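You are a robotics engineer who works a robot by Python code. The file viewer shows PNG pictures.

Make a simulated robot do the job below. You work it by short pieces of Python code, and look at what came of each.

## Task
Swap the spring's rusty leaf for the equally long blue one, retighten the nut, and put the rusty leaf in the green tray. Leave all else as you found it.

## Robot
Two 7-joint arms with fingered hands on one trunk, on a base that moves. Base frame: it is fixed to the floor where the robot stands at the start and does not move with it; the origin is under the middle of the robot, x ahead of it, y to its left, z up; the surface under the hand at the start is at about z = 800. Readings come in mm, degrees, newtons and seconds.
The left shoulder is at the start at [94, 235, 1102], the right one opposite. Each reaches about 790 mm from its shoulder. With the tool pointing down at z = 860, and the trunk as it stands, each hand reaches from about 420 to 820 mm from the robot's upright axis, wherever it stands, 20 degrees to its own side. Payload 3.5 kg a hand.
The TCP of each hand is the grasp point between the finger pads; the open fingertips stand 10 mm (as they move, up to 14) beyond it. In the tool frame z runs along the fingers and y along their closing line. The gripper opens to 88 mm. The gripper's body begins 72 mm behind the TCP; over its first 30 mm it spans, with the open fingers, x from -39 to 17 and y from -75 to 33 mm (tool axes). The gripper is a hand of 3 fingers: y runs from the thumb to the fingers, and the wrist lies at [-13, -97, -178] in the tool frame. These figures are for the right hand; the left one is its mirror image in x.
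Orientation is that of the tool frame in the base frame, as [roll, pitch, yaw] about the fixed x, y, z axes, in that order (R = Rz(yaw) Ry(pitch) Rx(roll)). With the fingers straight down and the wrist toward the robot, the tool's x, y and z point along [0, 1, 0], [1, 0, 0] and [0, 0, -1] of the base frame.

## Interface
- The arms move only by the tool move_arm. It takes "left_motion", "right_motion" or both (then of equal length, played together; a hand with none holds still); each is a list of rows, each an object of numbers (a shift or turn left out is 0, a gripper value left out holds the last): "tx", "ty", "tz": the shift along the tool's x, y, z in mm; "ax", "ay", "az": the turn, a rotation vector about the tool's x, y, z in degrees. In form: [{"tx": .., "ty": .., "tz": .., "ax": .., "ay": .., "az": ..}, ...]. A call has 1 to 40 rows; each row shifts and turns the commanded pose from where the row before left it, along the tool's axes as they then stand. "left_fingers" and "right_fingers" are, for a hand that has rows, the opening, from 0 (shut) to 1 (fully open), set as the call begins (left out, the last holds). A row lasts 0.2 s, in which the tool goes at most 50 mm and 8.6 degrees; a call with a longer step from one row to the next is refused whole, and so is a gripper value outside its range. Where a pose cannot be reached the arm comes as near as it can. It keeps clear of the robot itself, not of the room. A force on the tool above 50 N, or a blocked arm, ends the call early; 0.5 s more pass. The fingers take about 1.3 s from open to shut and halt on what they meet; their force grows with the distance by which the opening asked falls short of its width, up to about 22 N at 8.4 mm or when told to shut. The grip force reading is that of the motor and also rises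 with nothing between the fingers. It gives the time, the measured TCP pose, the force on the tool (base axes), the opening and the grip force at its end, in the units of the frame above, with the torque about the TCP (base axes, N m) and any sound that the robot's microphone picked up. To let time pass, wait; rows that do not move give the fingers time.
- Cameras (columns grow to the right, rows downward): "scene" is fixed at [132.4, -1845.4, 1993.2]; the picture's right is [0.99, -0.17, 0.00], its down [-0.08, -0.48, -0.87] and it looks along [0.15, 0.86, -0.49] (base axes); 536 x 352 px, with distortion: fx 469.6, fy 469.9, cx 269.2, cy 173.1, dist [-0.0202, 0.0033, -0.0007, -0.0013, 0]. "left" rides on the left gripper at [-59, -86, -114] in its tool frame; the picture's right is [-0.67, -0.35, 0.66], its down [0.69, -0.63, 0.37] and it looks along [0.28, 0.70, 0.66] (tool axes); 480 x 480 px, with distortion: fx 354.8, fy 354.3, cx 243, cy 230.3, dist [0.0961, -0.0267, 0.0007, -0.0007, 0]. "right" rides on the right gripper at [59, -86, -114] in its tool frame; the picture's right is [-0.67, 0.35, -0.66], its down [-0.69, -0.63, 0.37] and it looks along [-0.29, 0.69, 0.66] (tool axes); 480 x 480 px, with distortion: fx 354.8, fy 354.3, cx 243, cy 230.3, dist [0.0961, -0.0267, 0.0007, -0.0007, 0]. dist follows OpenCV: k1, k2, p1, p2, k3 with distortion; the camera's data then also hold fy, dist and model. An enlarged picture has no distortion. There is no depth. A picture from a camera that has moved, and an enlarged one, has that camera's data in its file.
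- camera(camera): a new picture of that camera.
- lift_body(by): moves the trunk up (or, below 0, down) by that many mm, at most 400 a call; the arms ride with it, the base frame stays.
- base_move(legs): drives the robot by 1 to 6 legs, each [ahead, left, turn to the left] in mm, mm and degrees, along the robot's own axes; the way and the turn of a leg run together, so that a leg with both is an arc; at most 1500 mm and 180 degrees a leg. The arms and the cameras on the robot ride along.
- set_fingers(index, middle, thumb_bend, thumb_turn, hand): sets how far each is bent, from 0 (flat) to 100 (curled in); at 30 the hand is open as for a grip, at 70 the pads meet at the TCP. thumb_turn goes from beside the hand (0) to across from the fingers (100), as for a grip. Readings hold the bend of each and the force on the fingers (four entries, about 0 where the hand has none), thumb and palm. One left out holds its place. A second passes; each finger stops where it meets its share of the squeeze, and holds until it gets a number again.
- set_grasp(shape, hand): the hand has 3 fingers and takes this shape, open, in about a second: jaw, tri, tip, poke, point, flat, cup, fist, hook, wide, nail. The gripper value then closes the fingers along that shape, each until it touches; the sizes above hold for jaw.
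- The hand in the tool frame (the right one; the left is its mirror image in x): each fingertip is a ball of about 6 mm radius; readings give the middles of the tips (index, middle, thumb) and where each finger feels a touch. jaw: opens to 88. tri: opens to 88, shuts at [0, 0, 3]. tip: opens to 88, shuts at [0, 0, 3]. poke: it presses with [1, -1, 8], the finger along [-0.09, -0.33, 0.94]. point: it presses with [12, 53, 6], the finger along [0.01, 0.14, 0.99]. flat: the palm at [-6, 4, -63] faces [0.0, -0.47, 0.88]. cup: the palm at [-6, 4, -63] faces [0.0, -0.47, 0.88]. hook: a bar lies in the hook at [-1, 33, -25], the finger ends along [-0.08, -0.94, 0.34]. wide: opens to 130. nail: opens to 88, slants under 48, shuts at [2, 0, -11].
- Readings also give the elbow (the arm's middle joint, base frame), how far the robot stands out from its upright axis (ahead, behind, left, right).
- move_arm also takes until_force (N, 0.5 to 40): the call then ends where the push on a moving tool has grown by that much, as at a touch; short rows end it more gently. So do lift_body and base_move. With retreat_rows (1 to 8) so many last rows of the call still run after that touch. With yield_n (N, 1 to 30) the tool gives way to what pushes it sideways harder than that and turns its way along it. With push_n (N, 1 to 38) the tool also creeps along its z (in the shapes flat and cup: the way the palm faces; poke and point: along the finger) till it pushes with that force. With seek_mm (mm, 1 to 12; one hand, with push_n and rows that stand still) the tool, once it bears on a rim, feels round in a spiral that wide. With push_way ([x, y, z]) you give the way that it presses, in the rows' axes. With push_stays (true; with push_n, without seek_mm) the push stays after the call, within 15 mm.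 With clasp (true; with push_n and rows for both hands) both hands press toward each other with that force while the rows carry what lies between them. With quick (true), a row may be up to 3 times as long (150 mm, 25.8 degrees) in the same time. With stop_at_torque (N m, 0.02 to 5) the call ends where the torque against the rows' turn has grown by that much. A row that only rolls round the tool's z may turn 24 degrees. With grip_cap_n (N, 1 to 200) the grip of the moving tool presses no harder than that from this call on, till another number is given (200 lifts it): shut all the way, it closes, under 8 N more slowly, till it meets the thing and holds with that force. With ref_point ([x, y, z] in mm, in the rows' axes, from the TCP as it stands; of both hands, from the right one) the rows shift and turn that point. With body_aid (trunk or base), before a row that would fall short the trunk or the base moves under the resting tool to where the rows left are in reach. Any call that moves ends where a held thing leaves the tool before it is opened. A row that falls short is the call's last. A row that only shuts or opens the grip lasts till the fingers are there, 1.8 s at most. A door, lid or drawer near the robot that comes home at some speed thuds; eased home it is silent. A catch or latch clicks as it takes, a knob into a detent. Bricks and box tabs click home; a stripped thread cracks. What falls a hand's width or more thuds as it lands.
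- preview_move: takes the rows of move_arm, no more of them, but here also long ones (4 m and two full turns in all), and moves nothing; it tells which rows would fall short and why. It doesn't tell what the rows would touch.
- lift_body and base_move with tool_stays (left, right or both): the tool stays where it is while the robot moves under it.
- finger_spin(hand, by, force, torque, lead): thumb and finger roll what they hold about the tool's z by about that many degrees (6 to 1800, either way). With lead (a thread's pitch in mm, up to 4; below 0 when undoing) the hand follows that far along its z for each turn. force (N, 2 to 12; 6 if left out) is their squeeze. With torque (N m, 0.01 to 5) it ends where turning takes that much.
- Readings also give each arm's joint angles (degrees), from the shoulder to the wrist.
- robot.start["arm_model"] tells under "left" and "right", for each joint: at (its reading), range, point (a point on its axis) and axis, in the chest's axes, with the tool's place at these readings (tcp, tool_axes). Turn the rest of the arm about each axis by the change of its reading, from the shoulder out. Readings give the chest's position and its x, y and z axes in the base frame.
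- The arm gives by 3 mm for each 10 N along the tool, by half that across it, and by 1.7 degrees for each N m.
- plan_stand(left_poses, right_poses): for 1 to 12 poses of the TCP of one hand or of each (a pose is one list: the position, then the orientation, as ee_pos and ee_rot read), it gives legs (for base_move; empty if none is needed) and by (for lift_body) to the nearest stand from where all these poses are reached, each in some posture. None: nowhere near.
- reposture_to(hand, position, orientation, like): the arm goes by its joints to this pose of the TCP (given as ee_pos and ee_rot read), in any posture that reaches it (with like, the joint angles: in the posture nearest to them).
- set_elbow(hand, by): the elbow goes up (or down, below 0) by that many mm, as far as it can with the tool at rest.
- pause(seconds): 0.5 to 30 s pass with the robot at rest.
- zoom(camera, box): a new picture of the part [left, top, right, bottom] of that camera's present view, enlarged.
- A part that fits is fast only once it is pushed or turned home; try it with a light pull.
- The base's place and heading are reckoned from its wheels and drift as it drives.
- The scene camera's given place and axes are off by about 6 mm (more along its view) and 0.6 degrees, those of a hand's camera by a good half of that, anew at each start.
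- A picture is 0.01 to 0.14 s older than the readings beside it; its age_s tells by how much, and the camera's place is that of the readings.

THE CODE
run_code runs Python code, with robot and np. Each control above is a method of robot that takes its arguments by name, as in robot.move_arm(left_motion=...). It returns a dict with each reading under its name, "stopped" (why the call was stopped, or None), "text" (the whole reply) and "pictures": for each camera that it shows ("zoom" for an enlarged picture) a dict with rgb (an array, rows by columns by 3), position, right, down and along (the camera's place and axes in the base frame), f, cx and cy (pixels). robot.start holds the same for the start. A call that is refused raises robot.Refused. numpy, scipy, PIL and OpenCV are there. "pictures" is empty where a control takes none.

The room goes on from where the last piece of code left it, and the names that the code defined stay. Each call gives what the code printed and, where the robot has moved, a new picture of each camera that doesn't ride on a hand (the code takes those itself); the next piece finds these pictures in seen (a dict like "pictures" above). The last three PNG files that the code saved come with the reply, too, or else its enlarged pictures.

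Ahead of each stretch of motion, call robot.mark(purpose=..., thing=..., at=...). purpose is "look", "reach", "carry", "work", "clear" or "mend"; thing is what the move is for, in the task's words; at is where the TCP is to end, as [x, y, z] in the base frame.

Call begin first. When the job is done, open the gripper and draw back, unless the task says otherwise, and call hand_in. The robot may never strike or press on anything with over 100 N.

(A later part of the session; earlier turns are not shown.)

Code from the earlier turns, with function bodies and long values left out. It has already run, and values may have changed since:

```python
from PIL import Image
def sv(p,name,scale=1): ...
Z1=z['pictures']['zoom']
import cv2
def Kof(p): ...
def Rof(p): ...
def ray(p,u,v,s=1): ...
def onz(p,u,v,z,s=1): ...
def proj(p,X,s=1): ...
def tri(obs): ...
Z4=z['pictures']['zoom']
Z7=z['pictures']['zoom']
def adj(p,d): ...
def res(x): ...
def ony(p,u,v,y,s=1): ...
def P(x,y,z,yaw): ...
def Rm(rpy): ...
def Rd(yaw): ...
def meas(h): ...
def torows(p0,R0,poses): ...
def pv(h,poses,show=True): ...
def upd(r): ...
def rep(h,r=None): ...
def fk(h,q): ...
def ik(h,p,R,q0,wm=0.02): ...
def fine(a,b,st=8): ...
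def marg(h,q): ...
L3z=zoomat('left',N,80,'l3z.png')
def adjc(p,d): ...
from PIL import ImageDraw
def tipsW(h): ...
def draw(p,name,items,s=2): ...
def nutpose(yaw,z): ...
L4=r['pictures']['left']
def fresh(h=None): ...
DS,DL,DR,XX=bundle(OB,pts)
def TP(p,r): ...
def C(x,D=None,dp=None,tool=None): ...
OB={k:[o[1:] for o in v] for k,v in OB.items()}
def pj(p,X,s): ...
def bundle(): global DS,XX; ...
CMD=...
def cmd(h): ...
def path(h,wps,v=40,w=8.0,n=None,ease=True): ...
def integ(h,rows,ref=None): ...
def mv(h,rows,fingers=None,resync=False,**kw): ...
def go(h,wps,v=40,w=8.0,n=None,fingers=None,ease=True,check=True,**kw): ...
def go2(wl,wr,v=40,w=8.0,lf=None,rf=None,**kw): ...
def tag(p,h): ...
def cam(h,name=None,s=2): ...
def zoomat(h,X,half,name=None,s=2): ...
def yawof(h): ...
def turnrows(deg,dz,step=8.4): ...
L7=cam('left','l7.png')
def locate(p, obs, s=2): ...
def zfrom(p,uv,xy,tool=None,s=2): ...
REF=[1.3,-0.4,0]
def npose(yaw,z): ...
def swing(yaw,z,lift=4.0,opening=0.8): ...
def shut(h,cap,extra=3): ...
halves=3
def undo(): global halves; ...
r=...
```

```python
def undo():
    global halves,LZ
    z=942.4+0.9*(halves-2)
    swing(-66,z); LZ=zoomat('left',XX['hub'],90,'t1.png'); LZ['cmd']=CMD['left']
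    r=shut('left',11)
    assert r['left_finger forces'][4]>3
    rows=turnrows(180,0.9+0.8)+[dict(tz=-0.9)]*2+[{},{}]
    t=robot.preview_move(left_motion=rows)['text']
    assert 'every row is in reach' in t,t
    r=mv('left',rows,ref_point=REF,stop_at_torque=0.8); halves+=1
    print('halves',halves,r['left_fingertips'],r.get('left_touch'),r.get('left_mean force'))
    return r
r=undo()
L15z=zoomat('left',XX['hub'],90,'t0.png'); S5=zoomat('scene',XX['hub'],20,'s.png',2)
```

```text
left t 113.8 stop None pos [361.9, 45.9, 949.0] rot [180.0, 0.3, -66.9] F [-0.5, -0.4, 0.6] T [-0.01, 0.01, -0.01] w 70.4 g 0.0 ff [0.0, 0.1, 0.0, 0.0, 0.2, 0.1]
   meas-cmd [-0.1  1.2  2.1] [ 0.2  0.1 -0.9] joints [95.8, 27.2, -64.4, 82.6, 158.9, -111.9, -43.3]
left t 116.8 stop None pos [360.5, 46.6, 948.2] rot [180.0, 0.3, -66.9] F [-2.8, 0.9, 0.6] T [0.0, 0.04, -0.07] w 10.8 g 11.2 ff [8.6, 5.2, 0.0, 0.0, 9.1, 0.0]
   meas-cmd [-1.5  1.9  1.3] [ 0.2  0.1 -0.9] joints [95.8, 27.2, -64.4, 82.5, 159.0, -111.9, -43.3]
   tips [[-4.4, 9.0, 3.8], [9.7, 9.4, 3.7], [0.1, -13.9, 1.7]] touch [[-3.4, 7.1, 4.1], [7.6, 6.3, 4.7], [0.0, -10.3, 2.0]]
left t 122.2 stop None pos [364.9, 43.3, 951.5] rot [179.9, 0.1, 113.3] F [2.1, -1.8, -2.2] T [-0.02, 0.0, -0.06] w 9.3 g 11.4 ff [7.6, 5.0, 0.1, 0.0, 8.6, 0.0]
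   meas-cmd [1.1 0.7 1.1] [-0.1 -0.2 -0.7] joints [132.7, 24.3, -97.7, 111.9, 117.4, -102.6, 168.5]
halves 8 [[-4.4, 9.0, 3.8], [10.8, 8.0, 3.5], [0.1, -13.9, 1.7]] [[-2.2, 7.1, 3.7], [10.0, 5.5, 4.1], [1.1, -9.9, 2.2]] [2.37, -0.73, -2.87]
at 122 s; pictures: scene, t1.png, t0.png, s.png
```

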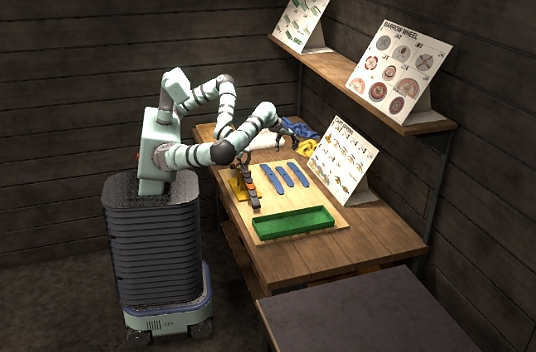

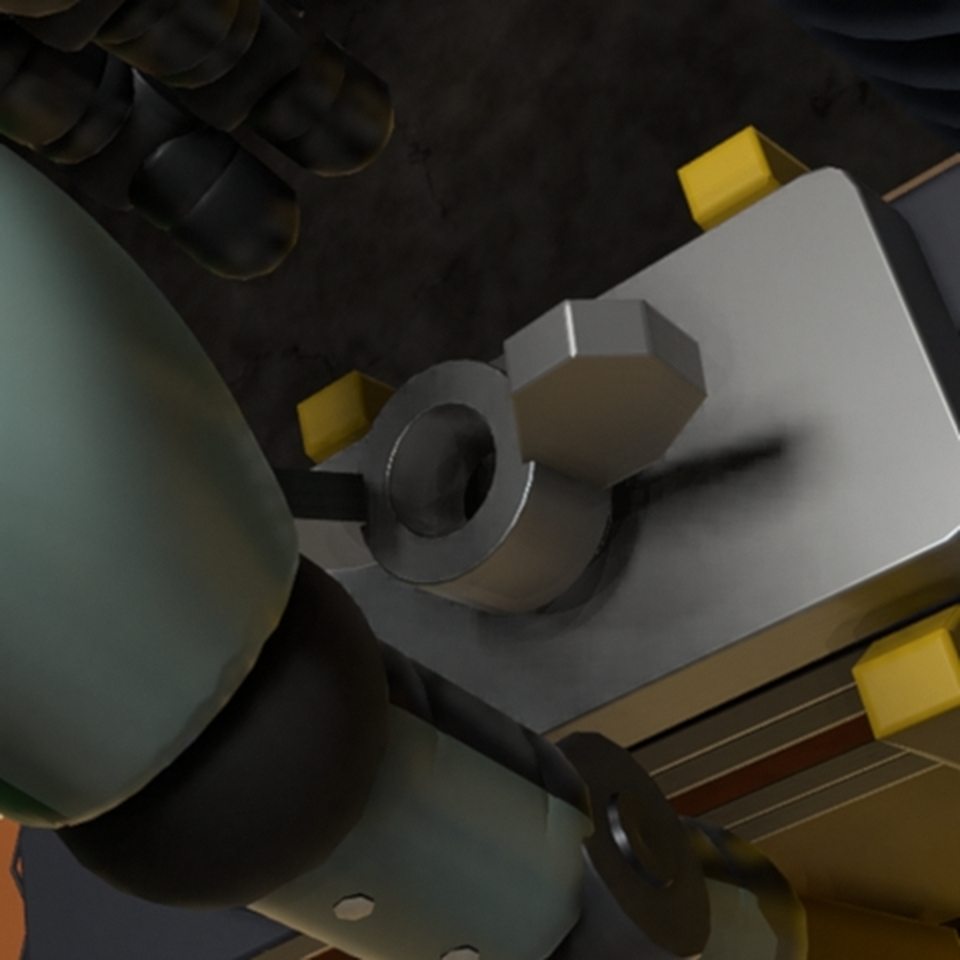

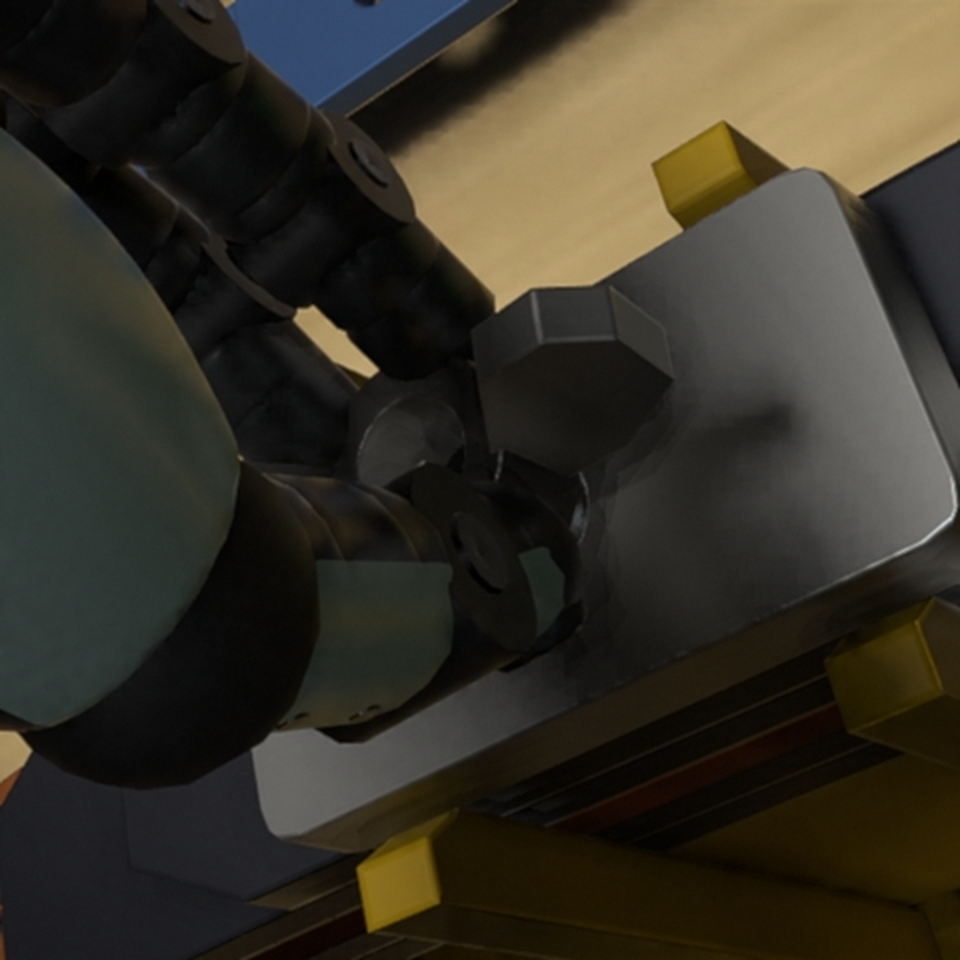

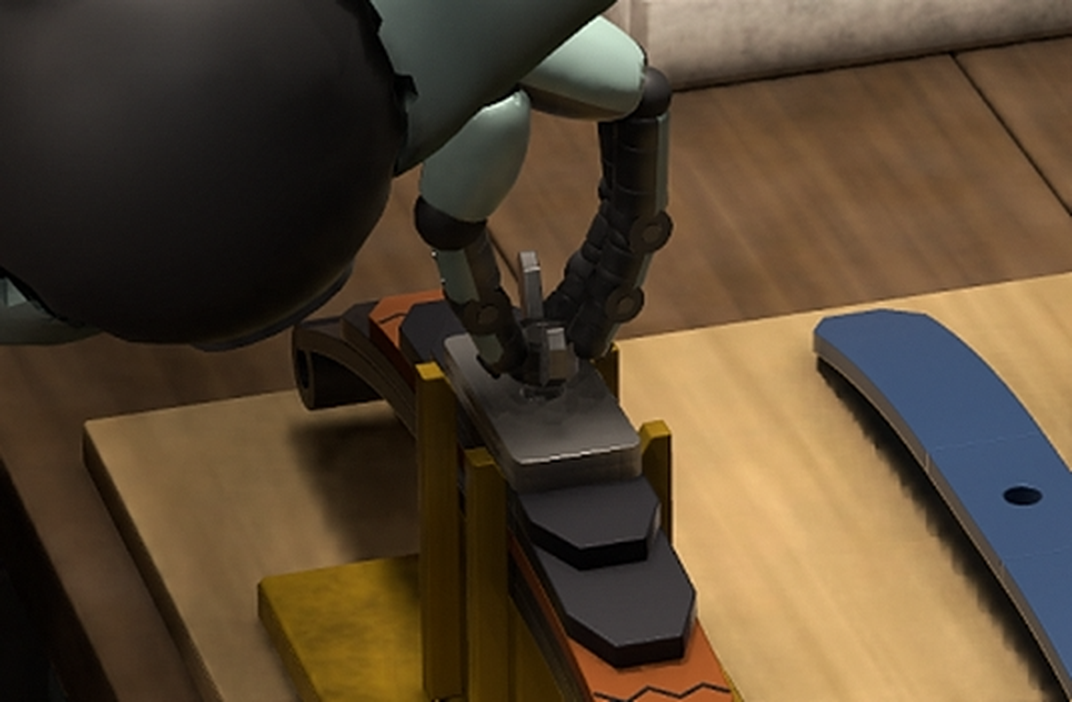

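```python
t=(locate(LZ,{'p-+':(724,171),'p--':(334,411),'p++':(908,684)})[0],LZ['tool'][1]); print(t[0],LZ['cmd'][0])
hz=zfrom(LZ,(441,470),XX['hub'][:2],t); print('hub top after 3.5 turns',hz)
r=undo()
L15z=zoomat('left',XX['hub'],90,'t0.png'); S5=zoomat('scene',XX['hub'],20,'s.png',2)
```

```text
[361.6  45.5 948. ] [362.   44.7 946.9]
hub top after 3.5 turns [362.3  43.9 946.2]
left t 127.5 stop None pos [362.2, 44.9, 951.2] rot [179.8, -0.1, -66.8] F [-0.4, 0.4, 0.5] T [0.01, -0.02, 0.01] w 70.5 g 0.0 ff [0.1, 0.0, 0.0, 0.0, 0.0, 0.0]
   meas-cmd [0.2 0.2 3.4] [-0.3  0.1 -0.8] joints [96.5, 27.6, -64.5, 82.7, 159.3, -111.5, -43.5]
left t 130.4 stop None pos [362.1, 45.2, 950.0] rot [179.9, -0.1, -66.8] F [-1.6, 1.1, 0.1] T [-0.01, -0.02, 0.02] w 10.8 g 7.9 ff [5.0, 2.3, 0.1, 0.0, 6.5, 0.1]
   meas-cmd [0.1 0.5 2.2] [-0.2  0.  -0.8] joints [96.4, 27.6, -64.5, 83.0, 159.2, -111.3, -43.4]
   tips [[-4.9, 9.7, 2.9], [9.4, 9.6, 3.0], [0.2, -13.3, 3.3]] touch [[-3.1, 7.6, 3.2], [7.2, 6.7, 3.1], [-0.5, -10.2, 3.0]]
left t 136.1 stop None pos [363.3, 42.4, 955.3] rot [179.8, -0.2, 113.2] F [0.6, 1.0, -1.3] T [-0.01, 0.0, -0.01] w 10.6 g 8.0 ff [4.4, 3.8, 0.0, 0.0, 6.8, 0.1]
   meas-cmd [-0.5 -0.2  4. ] [ 0.2 -0.1 -0.8] joints [133.5, 24.3, -97.8, 111.6, 118.0, -102.4, 167.8]
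halves 9 [[-5.7, 9.5, 3.4], [9.4, 9.3, 3.5], [-0.7, -13.9, 1.6]] [[-3.4, 6.4, 3.0], [7.6, 7.4, 2.7], [1.1, -9.6, 2.2]] [0.24, -0.39, -0.19]
at 136 s; pictures: scene, t1.png, t0.png, s.png
```

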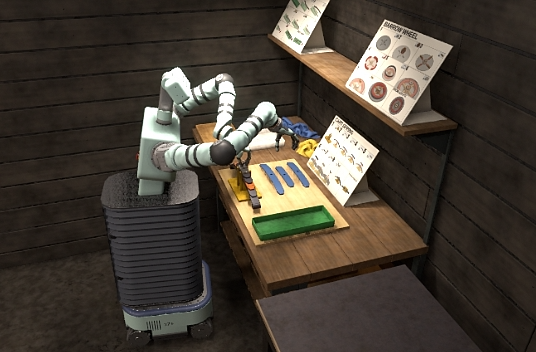

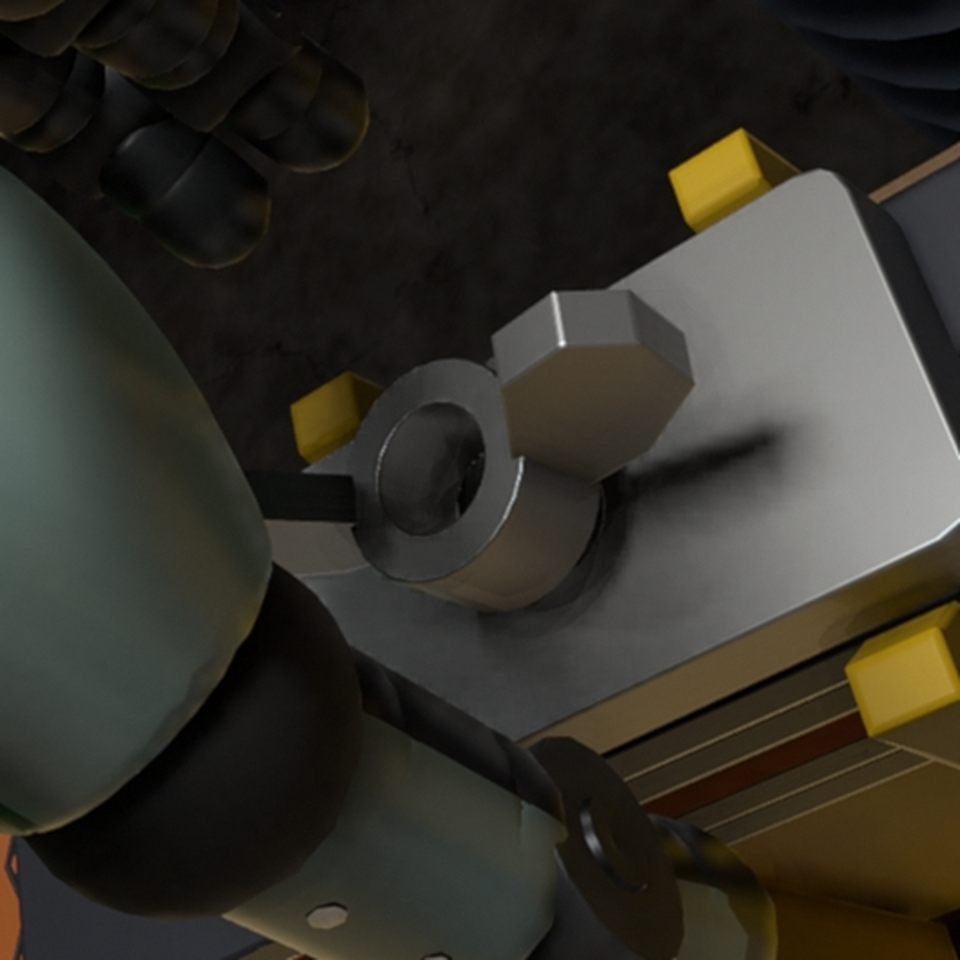

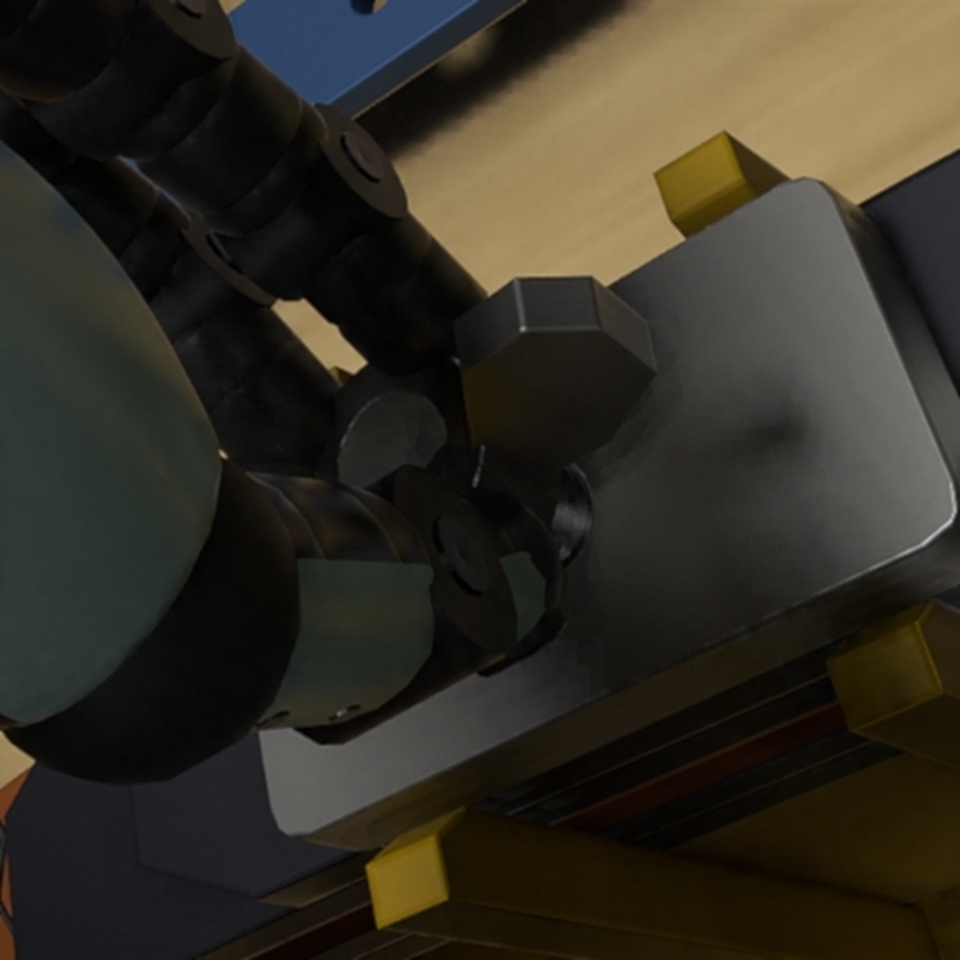

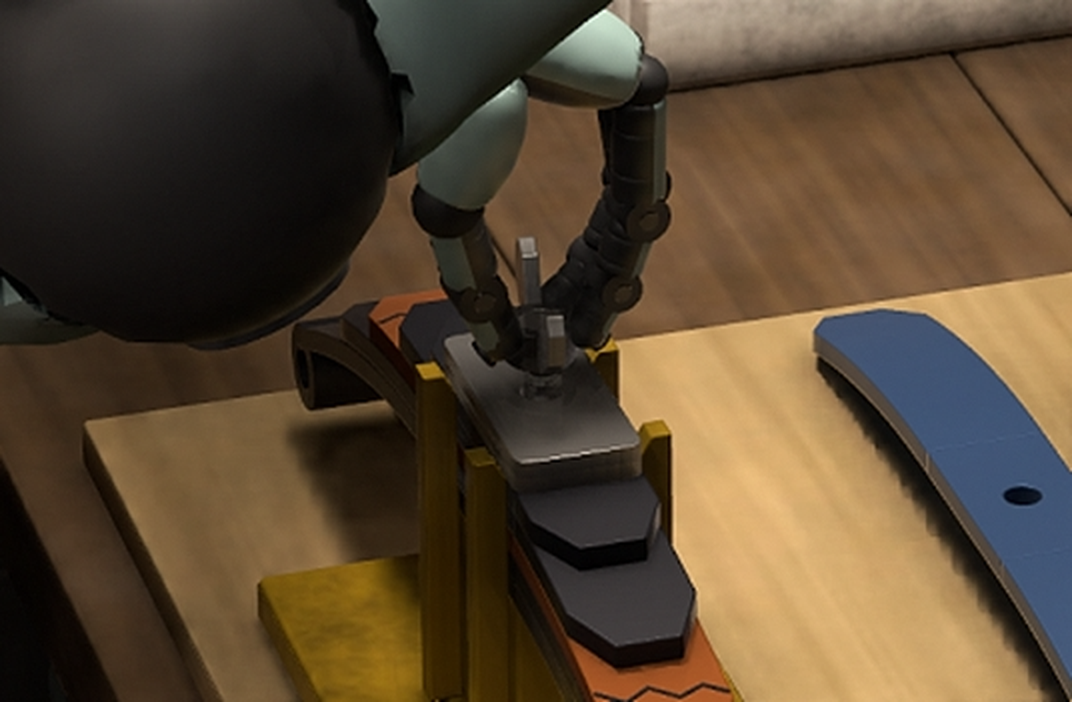

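```python
NUTFREE=CMD['left']; NUTFREE_M=meas('left'); LFREE=L15z; print(NUTFREE[0])
for y in (0,15,30):
    print(y,pj(C(L7,tool=(np.array([410,270,1050.]),Rd(y))),XX['hub'],2))
p0=CMD['left'][0]
robot.mark(purpose='carry',thing='nut',at=[410,270,1050])
r=go('left',[(p0+[0,2,30],Rd(112)),(p0+[15,80,80],Rd(80)),([410,270,1050],Rd(10))],v=40)
print(r.get('left_touch'))
S6=zoomat('scene',XX['hub'],25,'s.png',2)
robot.mark(purpose='reach',thing='plate',at=[362,44,928])
r=go('right',[([400,10,1030],Rd(99)),([362,45,985],Rd(99))],v=40,fingers=0.6)
print(r['right_fingertips'])
R1=cam('right','r1.png'); R1z=zoomat('right',XX['hub']-[0,0,10],90,'r1z.png'); L16=cam('left')
```

```text
[363.8  42.6 951.3]
0 [552.4 242.9]
15 [655.8 165. ]
30 [791.  92.]
left t 140.0 stop None pos [412.4, 271.0, 1052.7] rot [179.7, 0.0, 9.1] F [-0.3, -0.4, 1.2] T [0.01, 0.02, -0.02] w 10.2 g 11.0 ff [7.8, 5.7, 0.1, 0.0, 10.4, 0.0]
   meas-cmd [2.4 1.  2.7] [-0.3 -0.  -0.9] joints [87.6, 80.5, -51.1, 109.4, 146.7, -84.3, -5.1]
[[-4.3, 5.2, 3.1], [6.8, 7.0, 3.0], [-1.0, -9.2, 2.9]]
right t 142.7 stop None pos [364.2, 44.7, 984.9] rot [179.9, 0.0, 99.2] F [0.0, 0.8, -0.4] T [0.01, 0.01, -0.02] w 53.4 g 0.1 ff [0.0, 0.0, 0.1, 0.0, 0.0, 0.0]
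   meas-cmd [ 2.2 -0.3 -0.1] [ 0.  -0.1  0.2] joints [115.2, 55.4, -81.1, 135.4, -141.3, 99.0, -110.2]
[[4.7, 32.4, 3.7], [-8.5, 32.2, 3.0], [0.0, -33.3, 3.0]]
at 143 s; pictures: scene, s.png, r1.png, r1z.png
```

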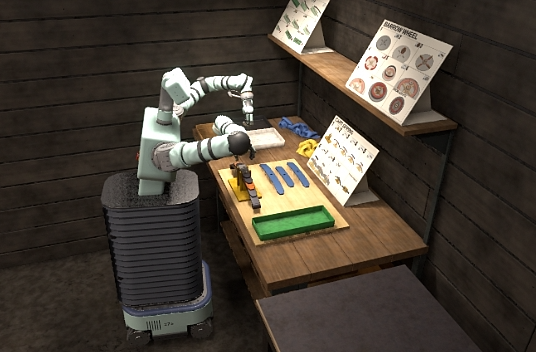

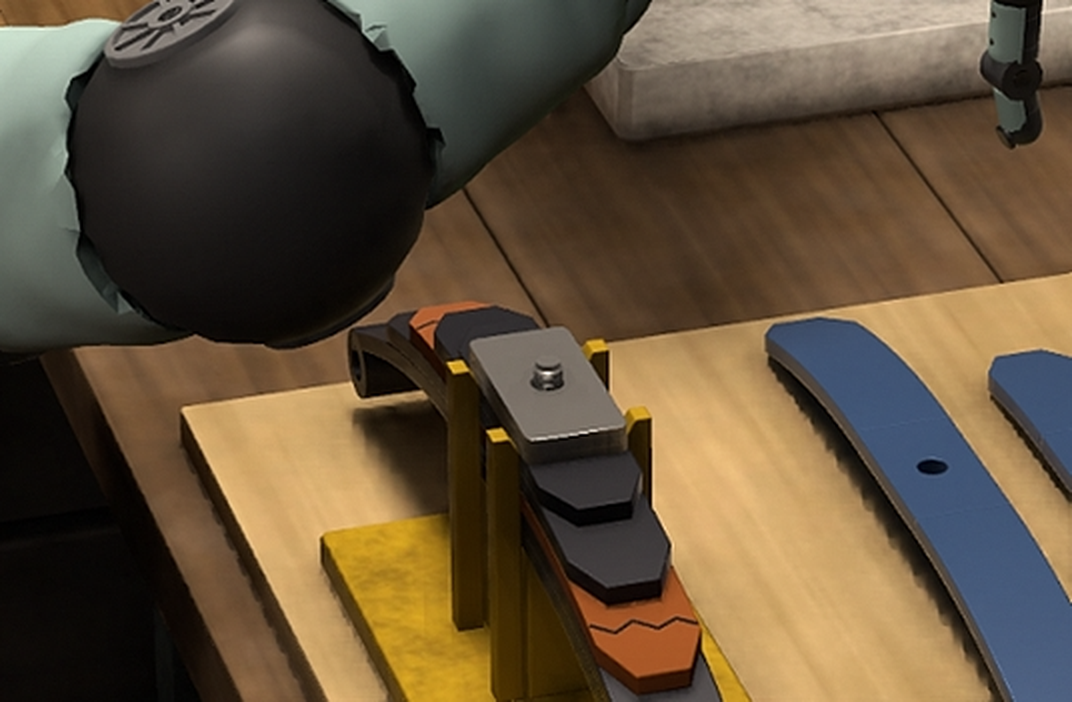

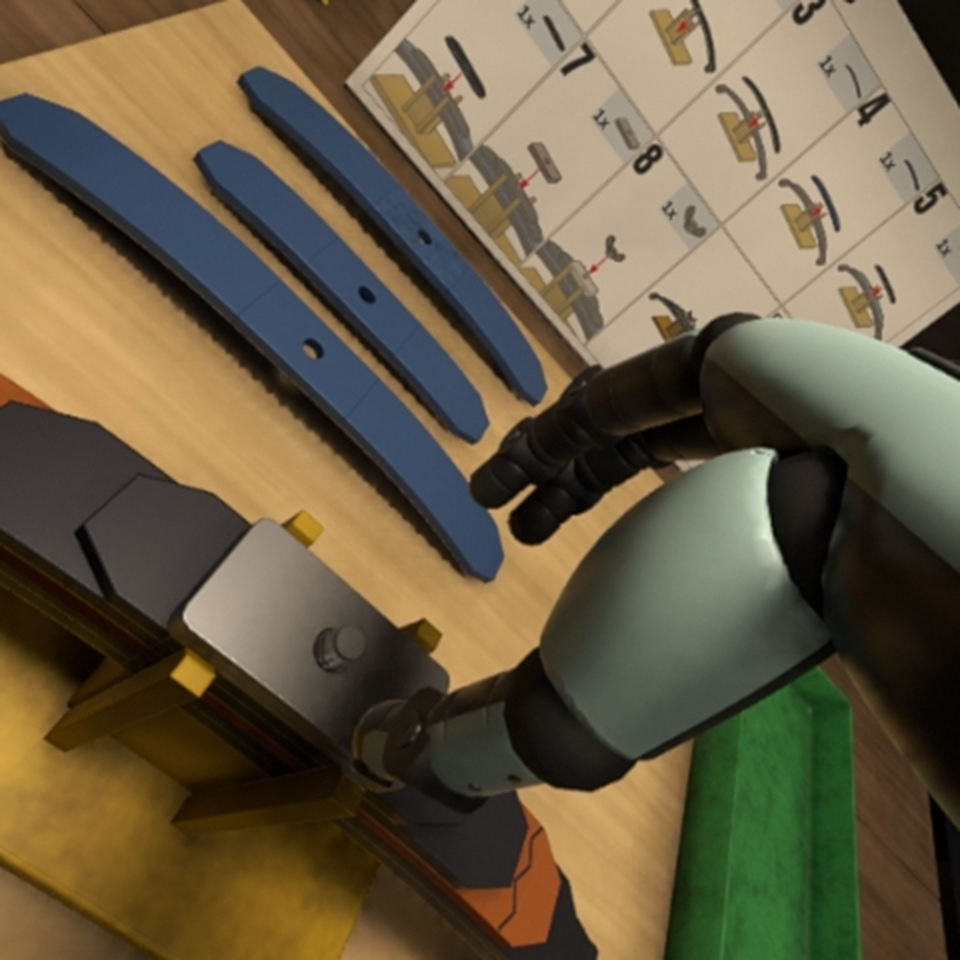

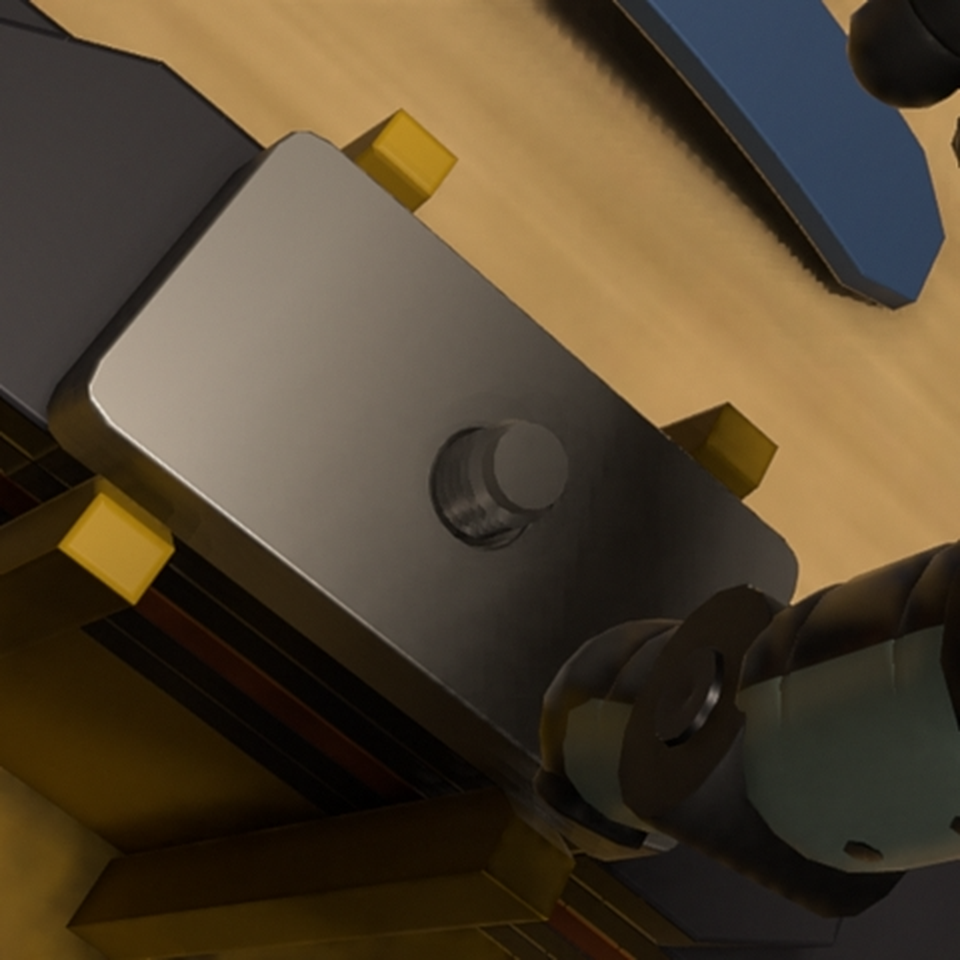

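```python
R1a=zoomat('right',XX['h1']+[60,0,0],150,'r1a.png')
L16z=zoomat('left',XX['hub']-[0,0,20],110,'l16z.png'); sv(L16,'l16.png',2)
```

```text
at 143 s; pictures: r1a.png, l16z.png, l16.png
```

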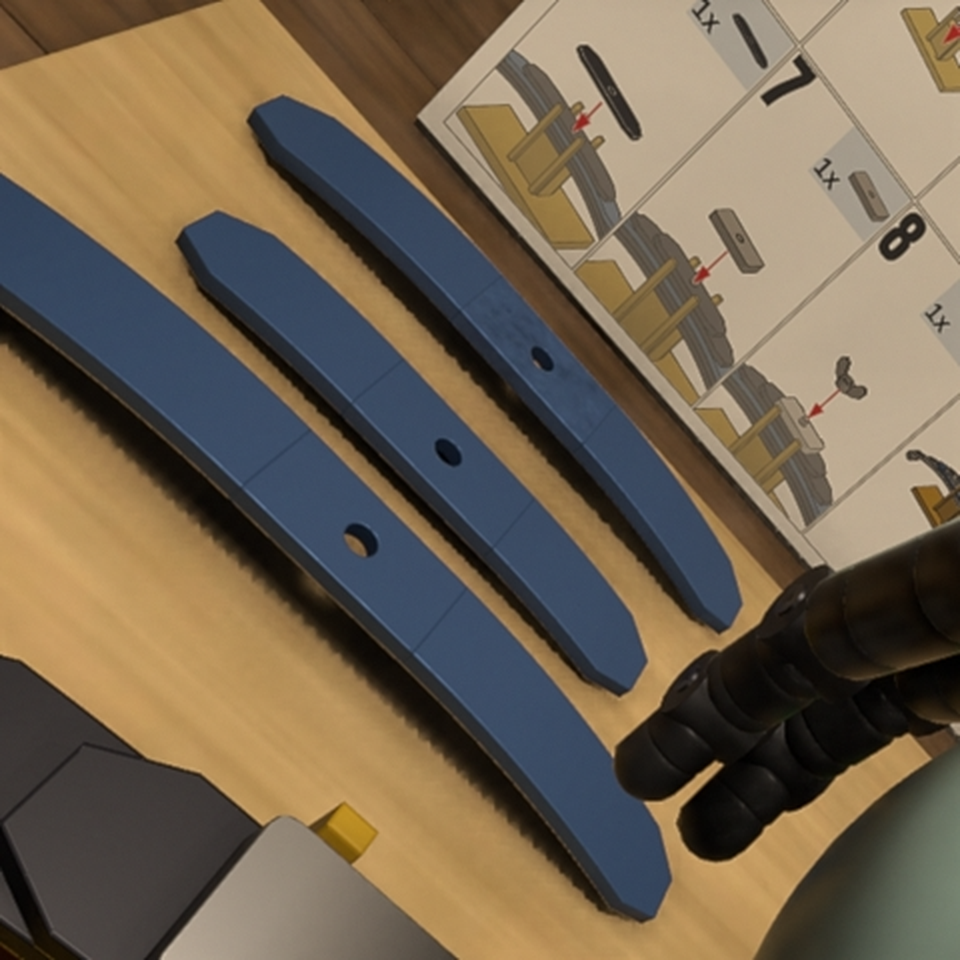

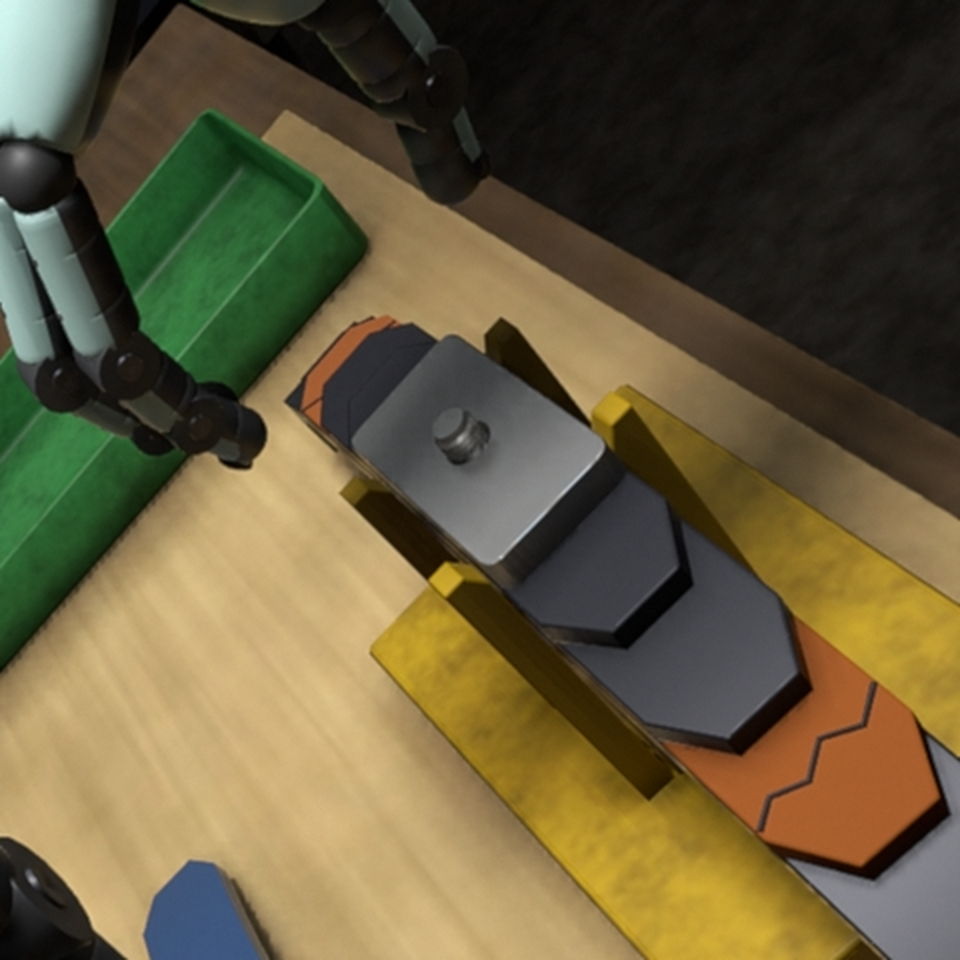

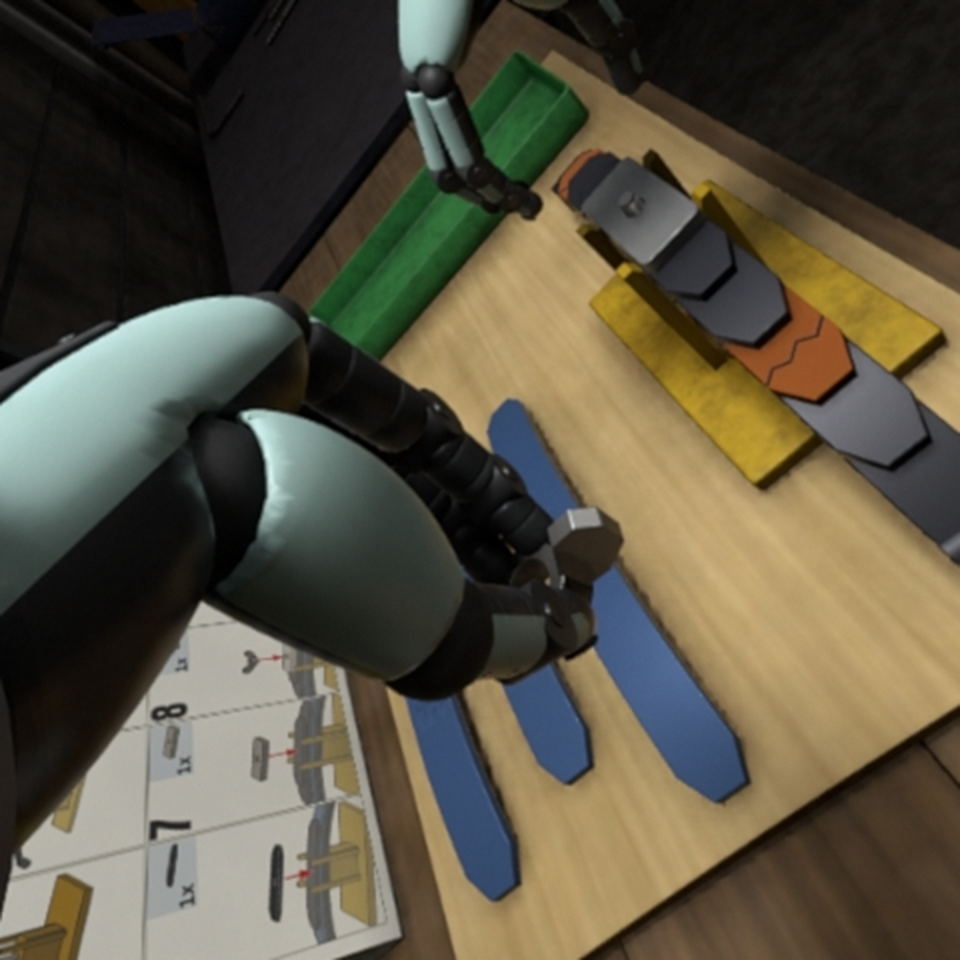

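```python
OB['bolt']+=[(R1z,530,466,2),(L16z,452,424,2)]
OB['p++']+=[(R1z,414,154,2),(L16z,447,579,2)]; OB['p+-']+=[(R1z,739,444,2),(L16z,355,488,2)]
OB['p-+']+=[(R1z,116,548,2),(L16z,610,409,2)]; OB['p--']+=[(R1z,529,869,2),(L16z,500,327,2)]
OB['h1']+=[(R1a,361,540,2),(L7,506,388,2)]; OB['h3']+=[(R1a,542,359,2),(L7,475,218,2)]
OB['h2']=[(R1a,448,452,2),(L7,500,303,2),(Z1,771,246,2)]
OB['base+-']+=[(L16z,370,649,2)]; OB['tray1']+=[(L16z,209,111,2)]; OB['tray2']+=[(L16z,318,181,2)]
# leaf ends: middle of the end edge on top
OB['b3far']=[(R1a,268,102,2),(L16,506,890,2),(Z7,604,521,2)]
OB['b3near']=[(R1a,732,619,2),(Z1,1024,377,2),(L7,675,74,2)]
OB['b2far']=[(R1a,200,219,2),(L16,579,774,2),(Z7,780,572,2)]
OB['b2near']=[(R1a,634,678,2),(Z1,855,375,2),(L7,674,184,2)]
OB['b1far']=[(R1,11,98,2),(L16,733,790,2),(Z7,851,798,2)]
OB['b1near']=[(R1a,659,900,2),(Z1,742,457,2),(L7,838,199,2)]
OB['rustnear']=[(Z4,757,598,2.5),(L4,324,762,2),(R1,555,908,2)]
OB['rustfar']=[(L16z,903,831,2),(L7,322,762,2)]
OB['l5far']=[(L16z,646,600,2),(R1,108,500,2)]
OB['l4far']=[(L16z,767,706,2)]
l4far=OB.pop('l4far')
bundle()
for k,v in XX.items(): print(k,v)
for b,h in(('b1','h1'),('b2','h2'),('b3','h3')):
    d=XX[b+'far']-XX[b+'near']; print(b,np.linalg.norm(d[:2]),np.degrees(np.arctan2(d[1],d[0])))
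print('rust',np.linalg.norm((XX['rustfar']-XX['rustnear'])[:2]))
cen=(XX['p++']+XX['p+-']+XX['p-+']+XX['p--'])/4; d=XX['p++']-XX['p+-']+XX['p-+']-XX['p--']; print(cen,np.degrees(np.arctan2(d[1],d[0])))
```

```text
[[2.11, 1.14, -1.57, -0.52, -0.49, -0.46], [-2.9, 4.22, -1.77, -0.25, -0.19, -0.18], [-1.34, 1.31, 1.99, 0.22, -0.08, 0.23]] max 4.4 cost 46.0
{'l0': [0.6, 0.2, 0.1, 0.0, -0.0, -0.0], 'l2': [0.5, 0.2, 0.1, -0.0, 0.1, 0.2], 'l3': [0.1, -0.2, 0.7, -0.0, 0.0, -0.1], 'l4': [-0.0, 0.6, -0.5, -0.0, 0.1, 0.0], 'r0': [0.3, -0.3, 0.2, 0.1, -0.1, -0.1], 'l_[363.9, 42.8, 941.4]': [-1.3, -0.2, 0.0, -0.0, 0.0, 0.0], 'l_[412.9, 271.9, 1054.0]': [-0.0, -0.4, -0.1, 0.1, -0.1, 0.0], 'r_[364.2, 44.7, 984.9]': [-0.0, 0.1, -0.3, -0.0, -0.0, 0.0]}
hub [362.9  44.2 941.3]
bolt [363.1  44.3 938.7]
p-- [342.9  16.8 927.8]
p-+ [335.4  64.4 928. ]
p+- [390.3  24.6 928.1]
p++ [382.8  71.9 928.2]
wingtop [357.4  65.9 955.4]
wingtop2 [361.5  66.3 955.2]
pl-+ [341.   76.2 931. ]
pl++ [374.   83.  932.3]
pl+- [384.5  12.  931. ]
base+- [431.7 -44.8 825.8]
tray1 [ 378.1 -356.7  847.1]
tray2 [ 359.1 -240.8  848.6]
h1 [507.2 123.1 841.1]
h3 [646.1 145.1 833.1]
h2 [576.6 134.4 827.5]
b3far [624.4 271.2 820.7]
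b3near [665.6  19.2 817.6]
b2far [559.7 236.9 820.6]
b2near [592.6  32.2 817.9]
b1far [483.2 273.1 821.4]
b1near [530.6 -26.6 818.9]
rustnear [382.5 -80.9 892.2]
rustfar [342.9 171.1 893.4]
l5far [352.7 107.5 918.9]
b1 303.40296622314514 98.98178910273016
b2 207.3719331265962 99.13686173349762
b3 255.3503106972552 99.2947788619612
rust 255.09749252128483
[362.9  44.4 928. ] 99.03055753331321
at 143 s; pictures: none, as the robot has not moved
```

```python
CEN=np.array([362.9,44.3]); AX=np.array([np.cos(np.radians(99)),np.sin(np.radians(99)),0]); AY=np.array([AX[1],-AX[0],0]); AZ=np.array([0,0,1.])
def rect(c,origin,eu,ev,ur,vr,ppm=10,grid=5,gamma=.6):
    U,V=np.meshgrid(np.arange(ur[0],ur[1],1/ppm),np.arange(vr[1],vr[0],-1/ppm))
    X=origin+U[...,None]*eu+V[...,None]*ev
    uv=proj(c,X.reshape(-1,3)).reshape(U.shape+(2,)).astype(np.float32)
    im=cv2.remap(c['rgb'],uv[...,0],uv[...,1],cv2.INTER_CUBIC)
    im=Image.fromarray(im).point(lambda x:int(255*(x/255)**gamma)); d=ImageDraw.Draw(im)
    if grid:
        for v in np.arange(np.ceil(vr[0]/grid)*grid,vr[1],grid):
            y=(vr[1]-v)*ppm; d.line([0,y,14,y],fill='cyan'); d.text((16,y-5),'%g'%v,fill='cyan')
        for u in np.arange(np.ceil(ur[0]/grid)*grid,ur[1],grid):
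            x=(u-ur[0])*ppm; d.line([x,0,x,12],fill='cyan'); d.text((x-6,13),'%g'%u,fill='cyan')
    return im
def stack(ims,name):
    W=max(i.width for i in ims); im=Image.new('RGB',(W,sum(i.height for i in ims))); y=0
    for i in ims: im.paste(i,(0,y)); y+=i.height
    im.save(name)
O=np.r_[CEN,0]
stack([rect(C(R1z),O+[0,0,931.3],AX,-AY,(-45,45),(-30,30)),rect(C(L3z),O+[0,0,931.3],AX,-AY,(-45,45),(-30,30))],'t0.png')
stack([rect(C(L4),O+17.5*AY,AX,AZ,(-60,60),(880,940),8),rect(C(R1z),O-17.5*AY,AX,AZ,(-60,60),(880,940),8)],'t1.png')
```

```text
at 143 s; pictures: t0.png, t1.png
```

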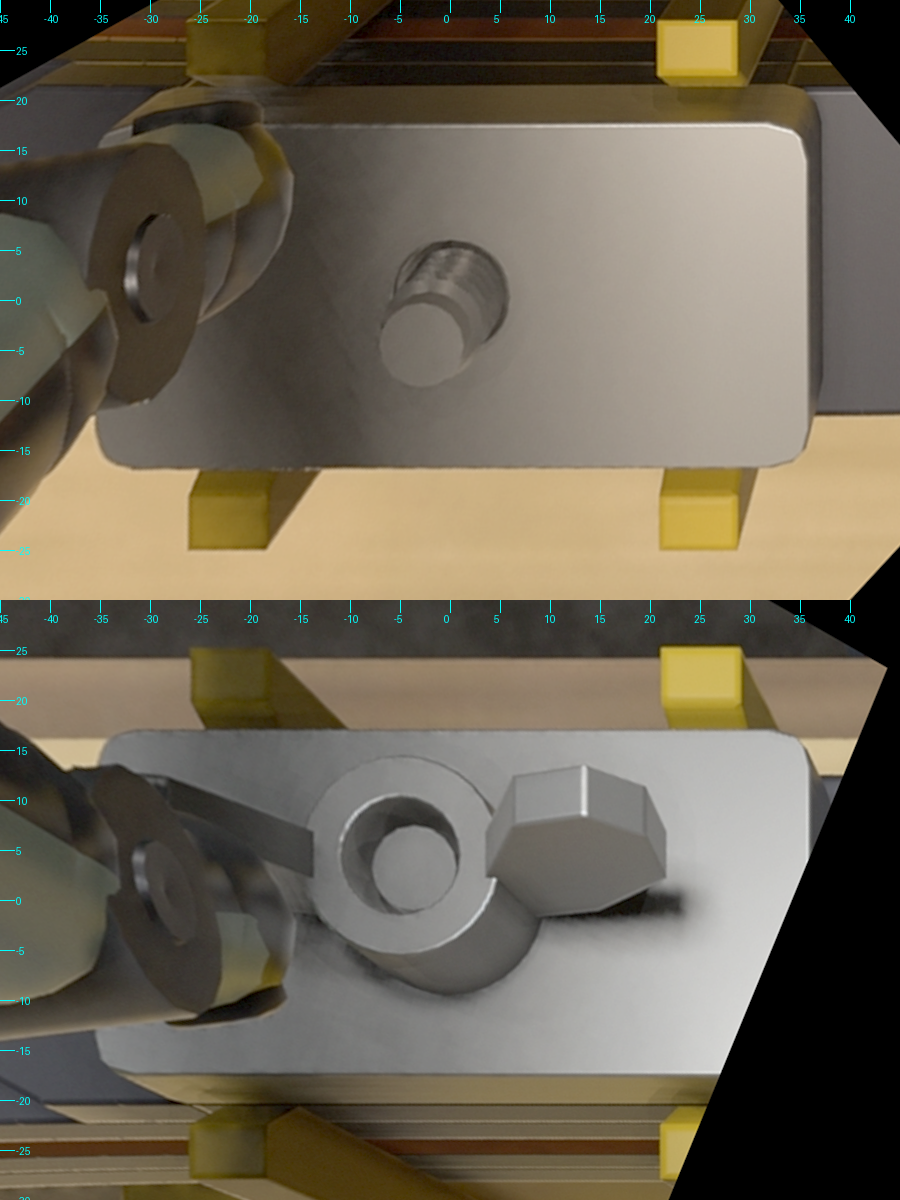

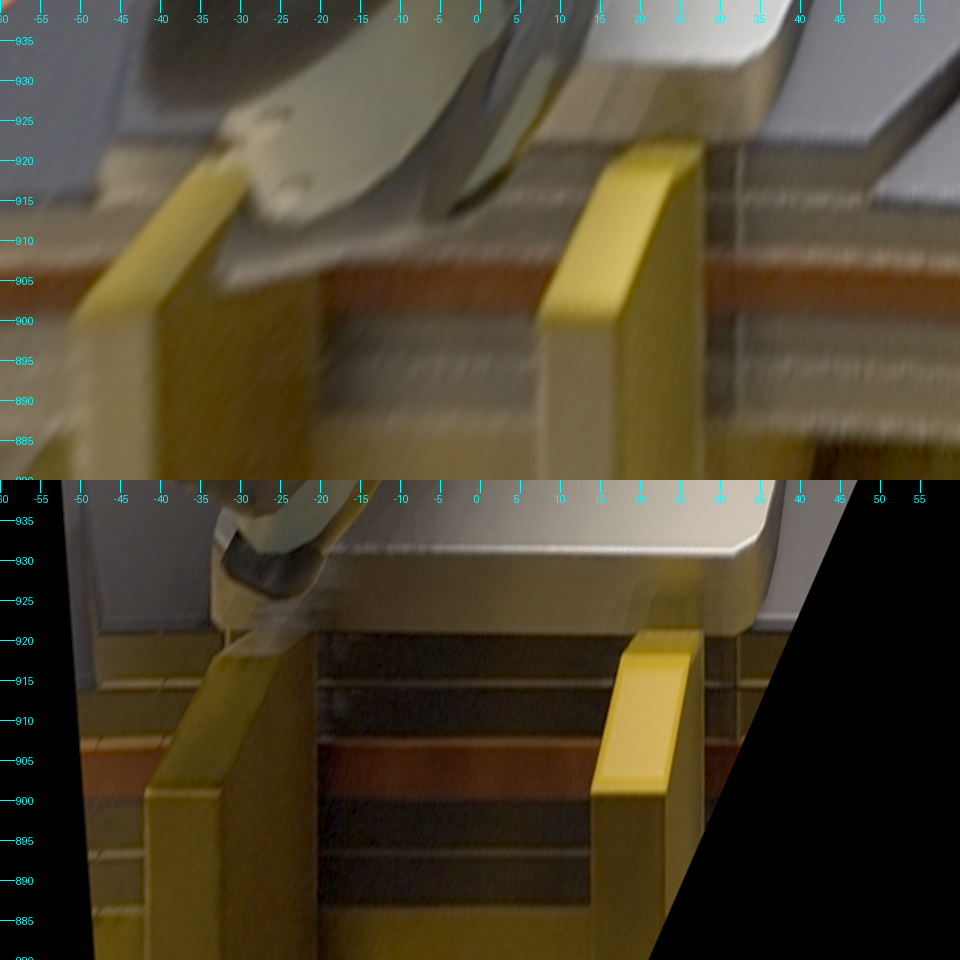

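```python
CMD['right']=(CMD['right'][0]+[1.8,-0.2,-0.2],CMD['right'][1])
def B(ax,ay,z): return O+ax*AX+ay*AY+z*AZ
def toB(p): return np.array([(p-O)@AX,(p-O)@AY,p[2]])
R99=Rd(99)
tgt=B(1.5,0,917.5)
robot.mark(purpose='reach',thing='plate and the two short leaves',at=tgt.tolist())
r=go('right',[(B(1.5,0,950),R99),(tgt,R99)],v=15,until_force=4)
print(r['right_fingertips'])
R2z=zoomat('right',B(0,0,925),100)
draw(R2z,'t0.png',[(C(R2z),tipsW('right'),6,'lime'),(C(R2z),np.array([XX[k] for k in ('bolt','p--','p-+','p+-','p++')]),0.1,'red')])
L17z=zoomat('left',B(0,0,920),70)
draw(L17z,'t1.png',[(C(L17z),tipsW('right'),6,'lime')])
S7=zoomat('scene',B(0,0,920),20,'s.png',2)
```

```text
right t 145.9 stop None pos [361.5, 44.7, 917.3] rot [179.9, 0.1, 99.2] F [0.1, -0.6, -0.7] T [-0.03, 0.02, -0.02] w 53.4 g 0.0 ff [0.1, 0.0, 0.1, 0.1, 0.0, 0.0]
   meas-cmd [-1.2 -1.1 -0.2] [-0.1 -0.1  0.2] joints [108.8, 51.1, -88.9, 137.0, -153.9, 97.7, -103.0]
[[4.7, 32.4, 3.7], [-8.5, 32.2, 3.0], [0.0, -33.3, 3.0]]
at 146 s; pictures: scene, t0.png, t1.png, s.png
```

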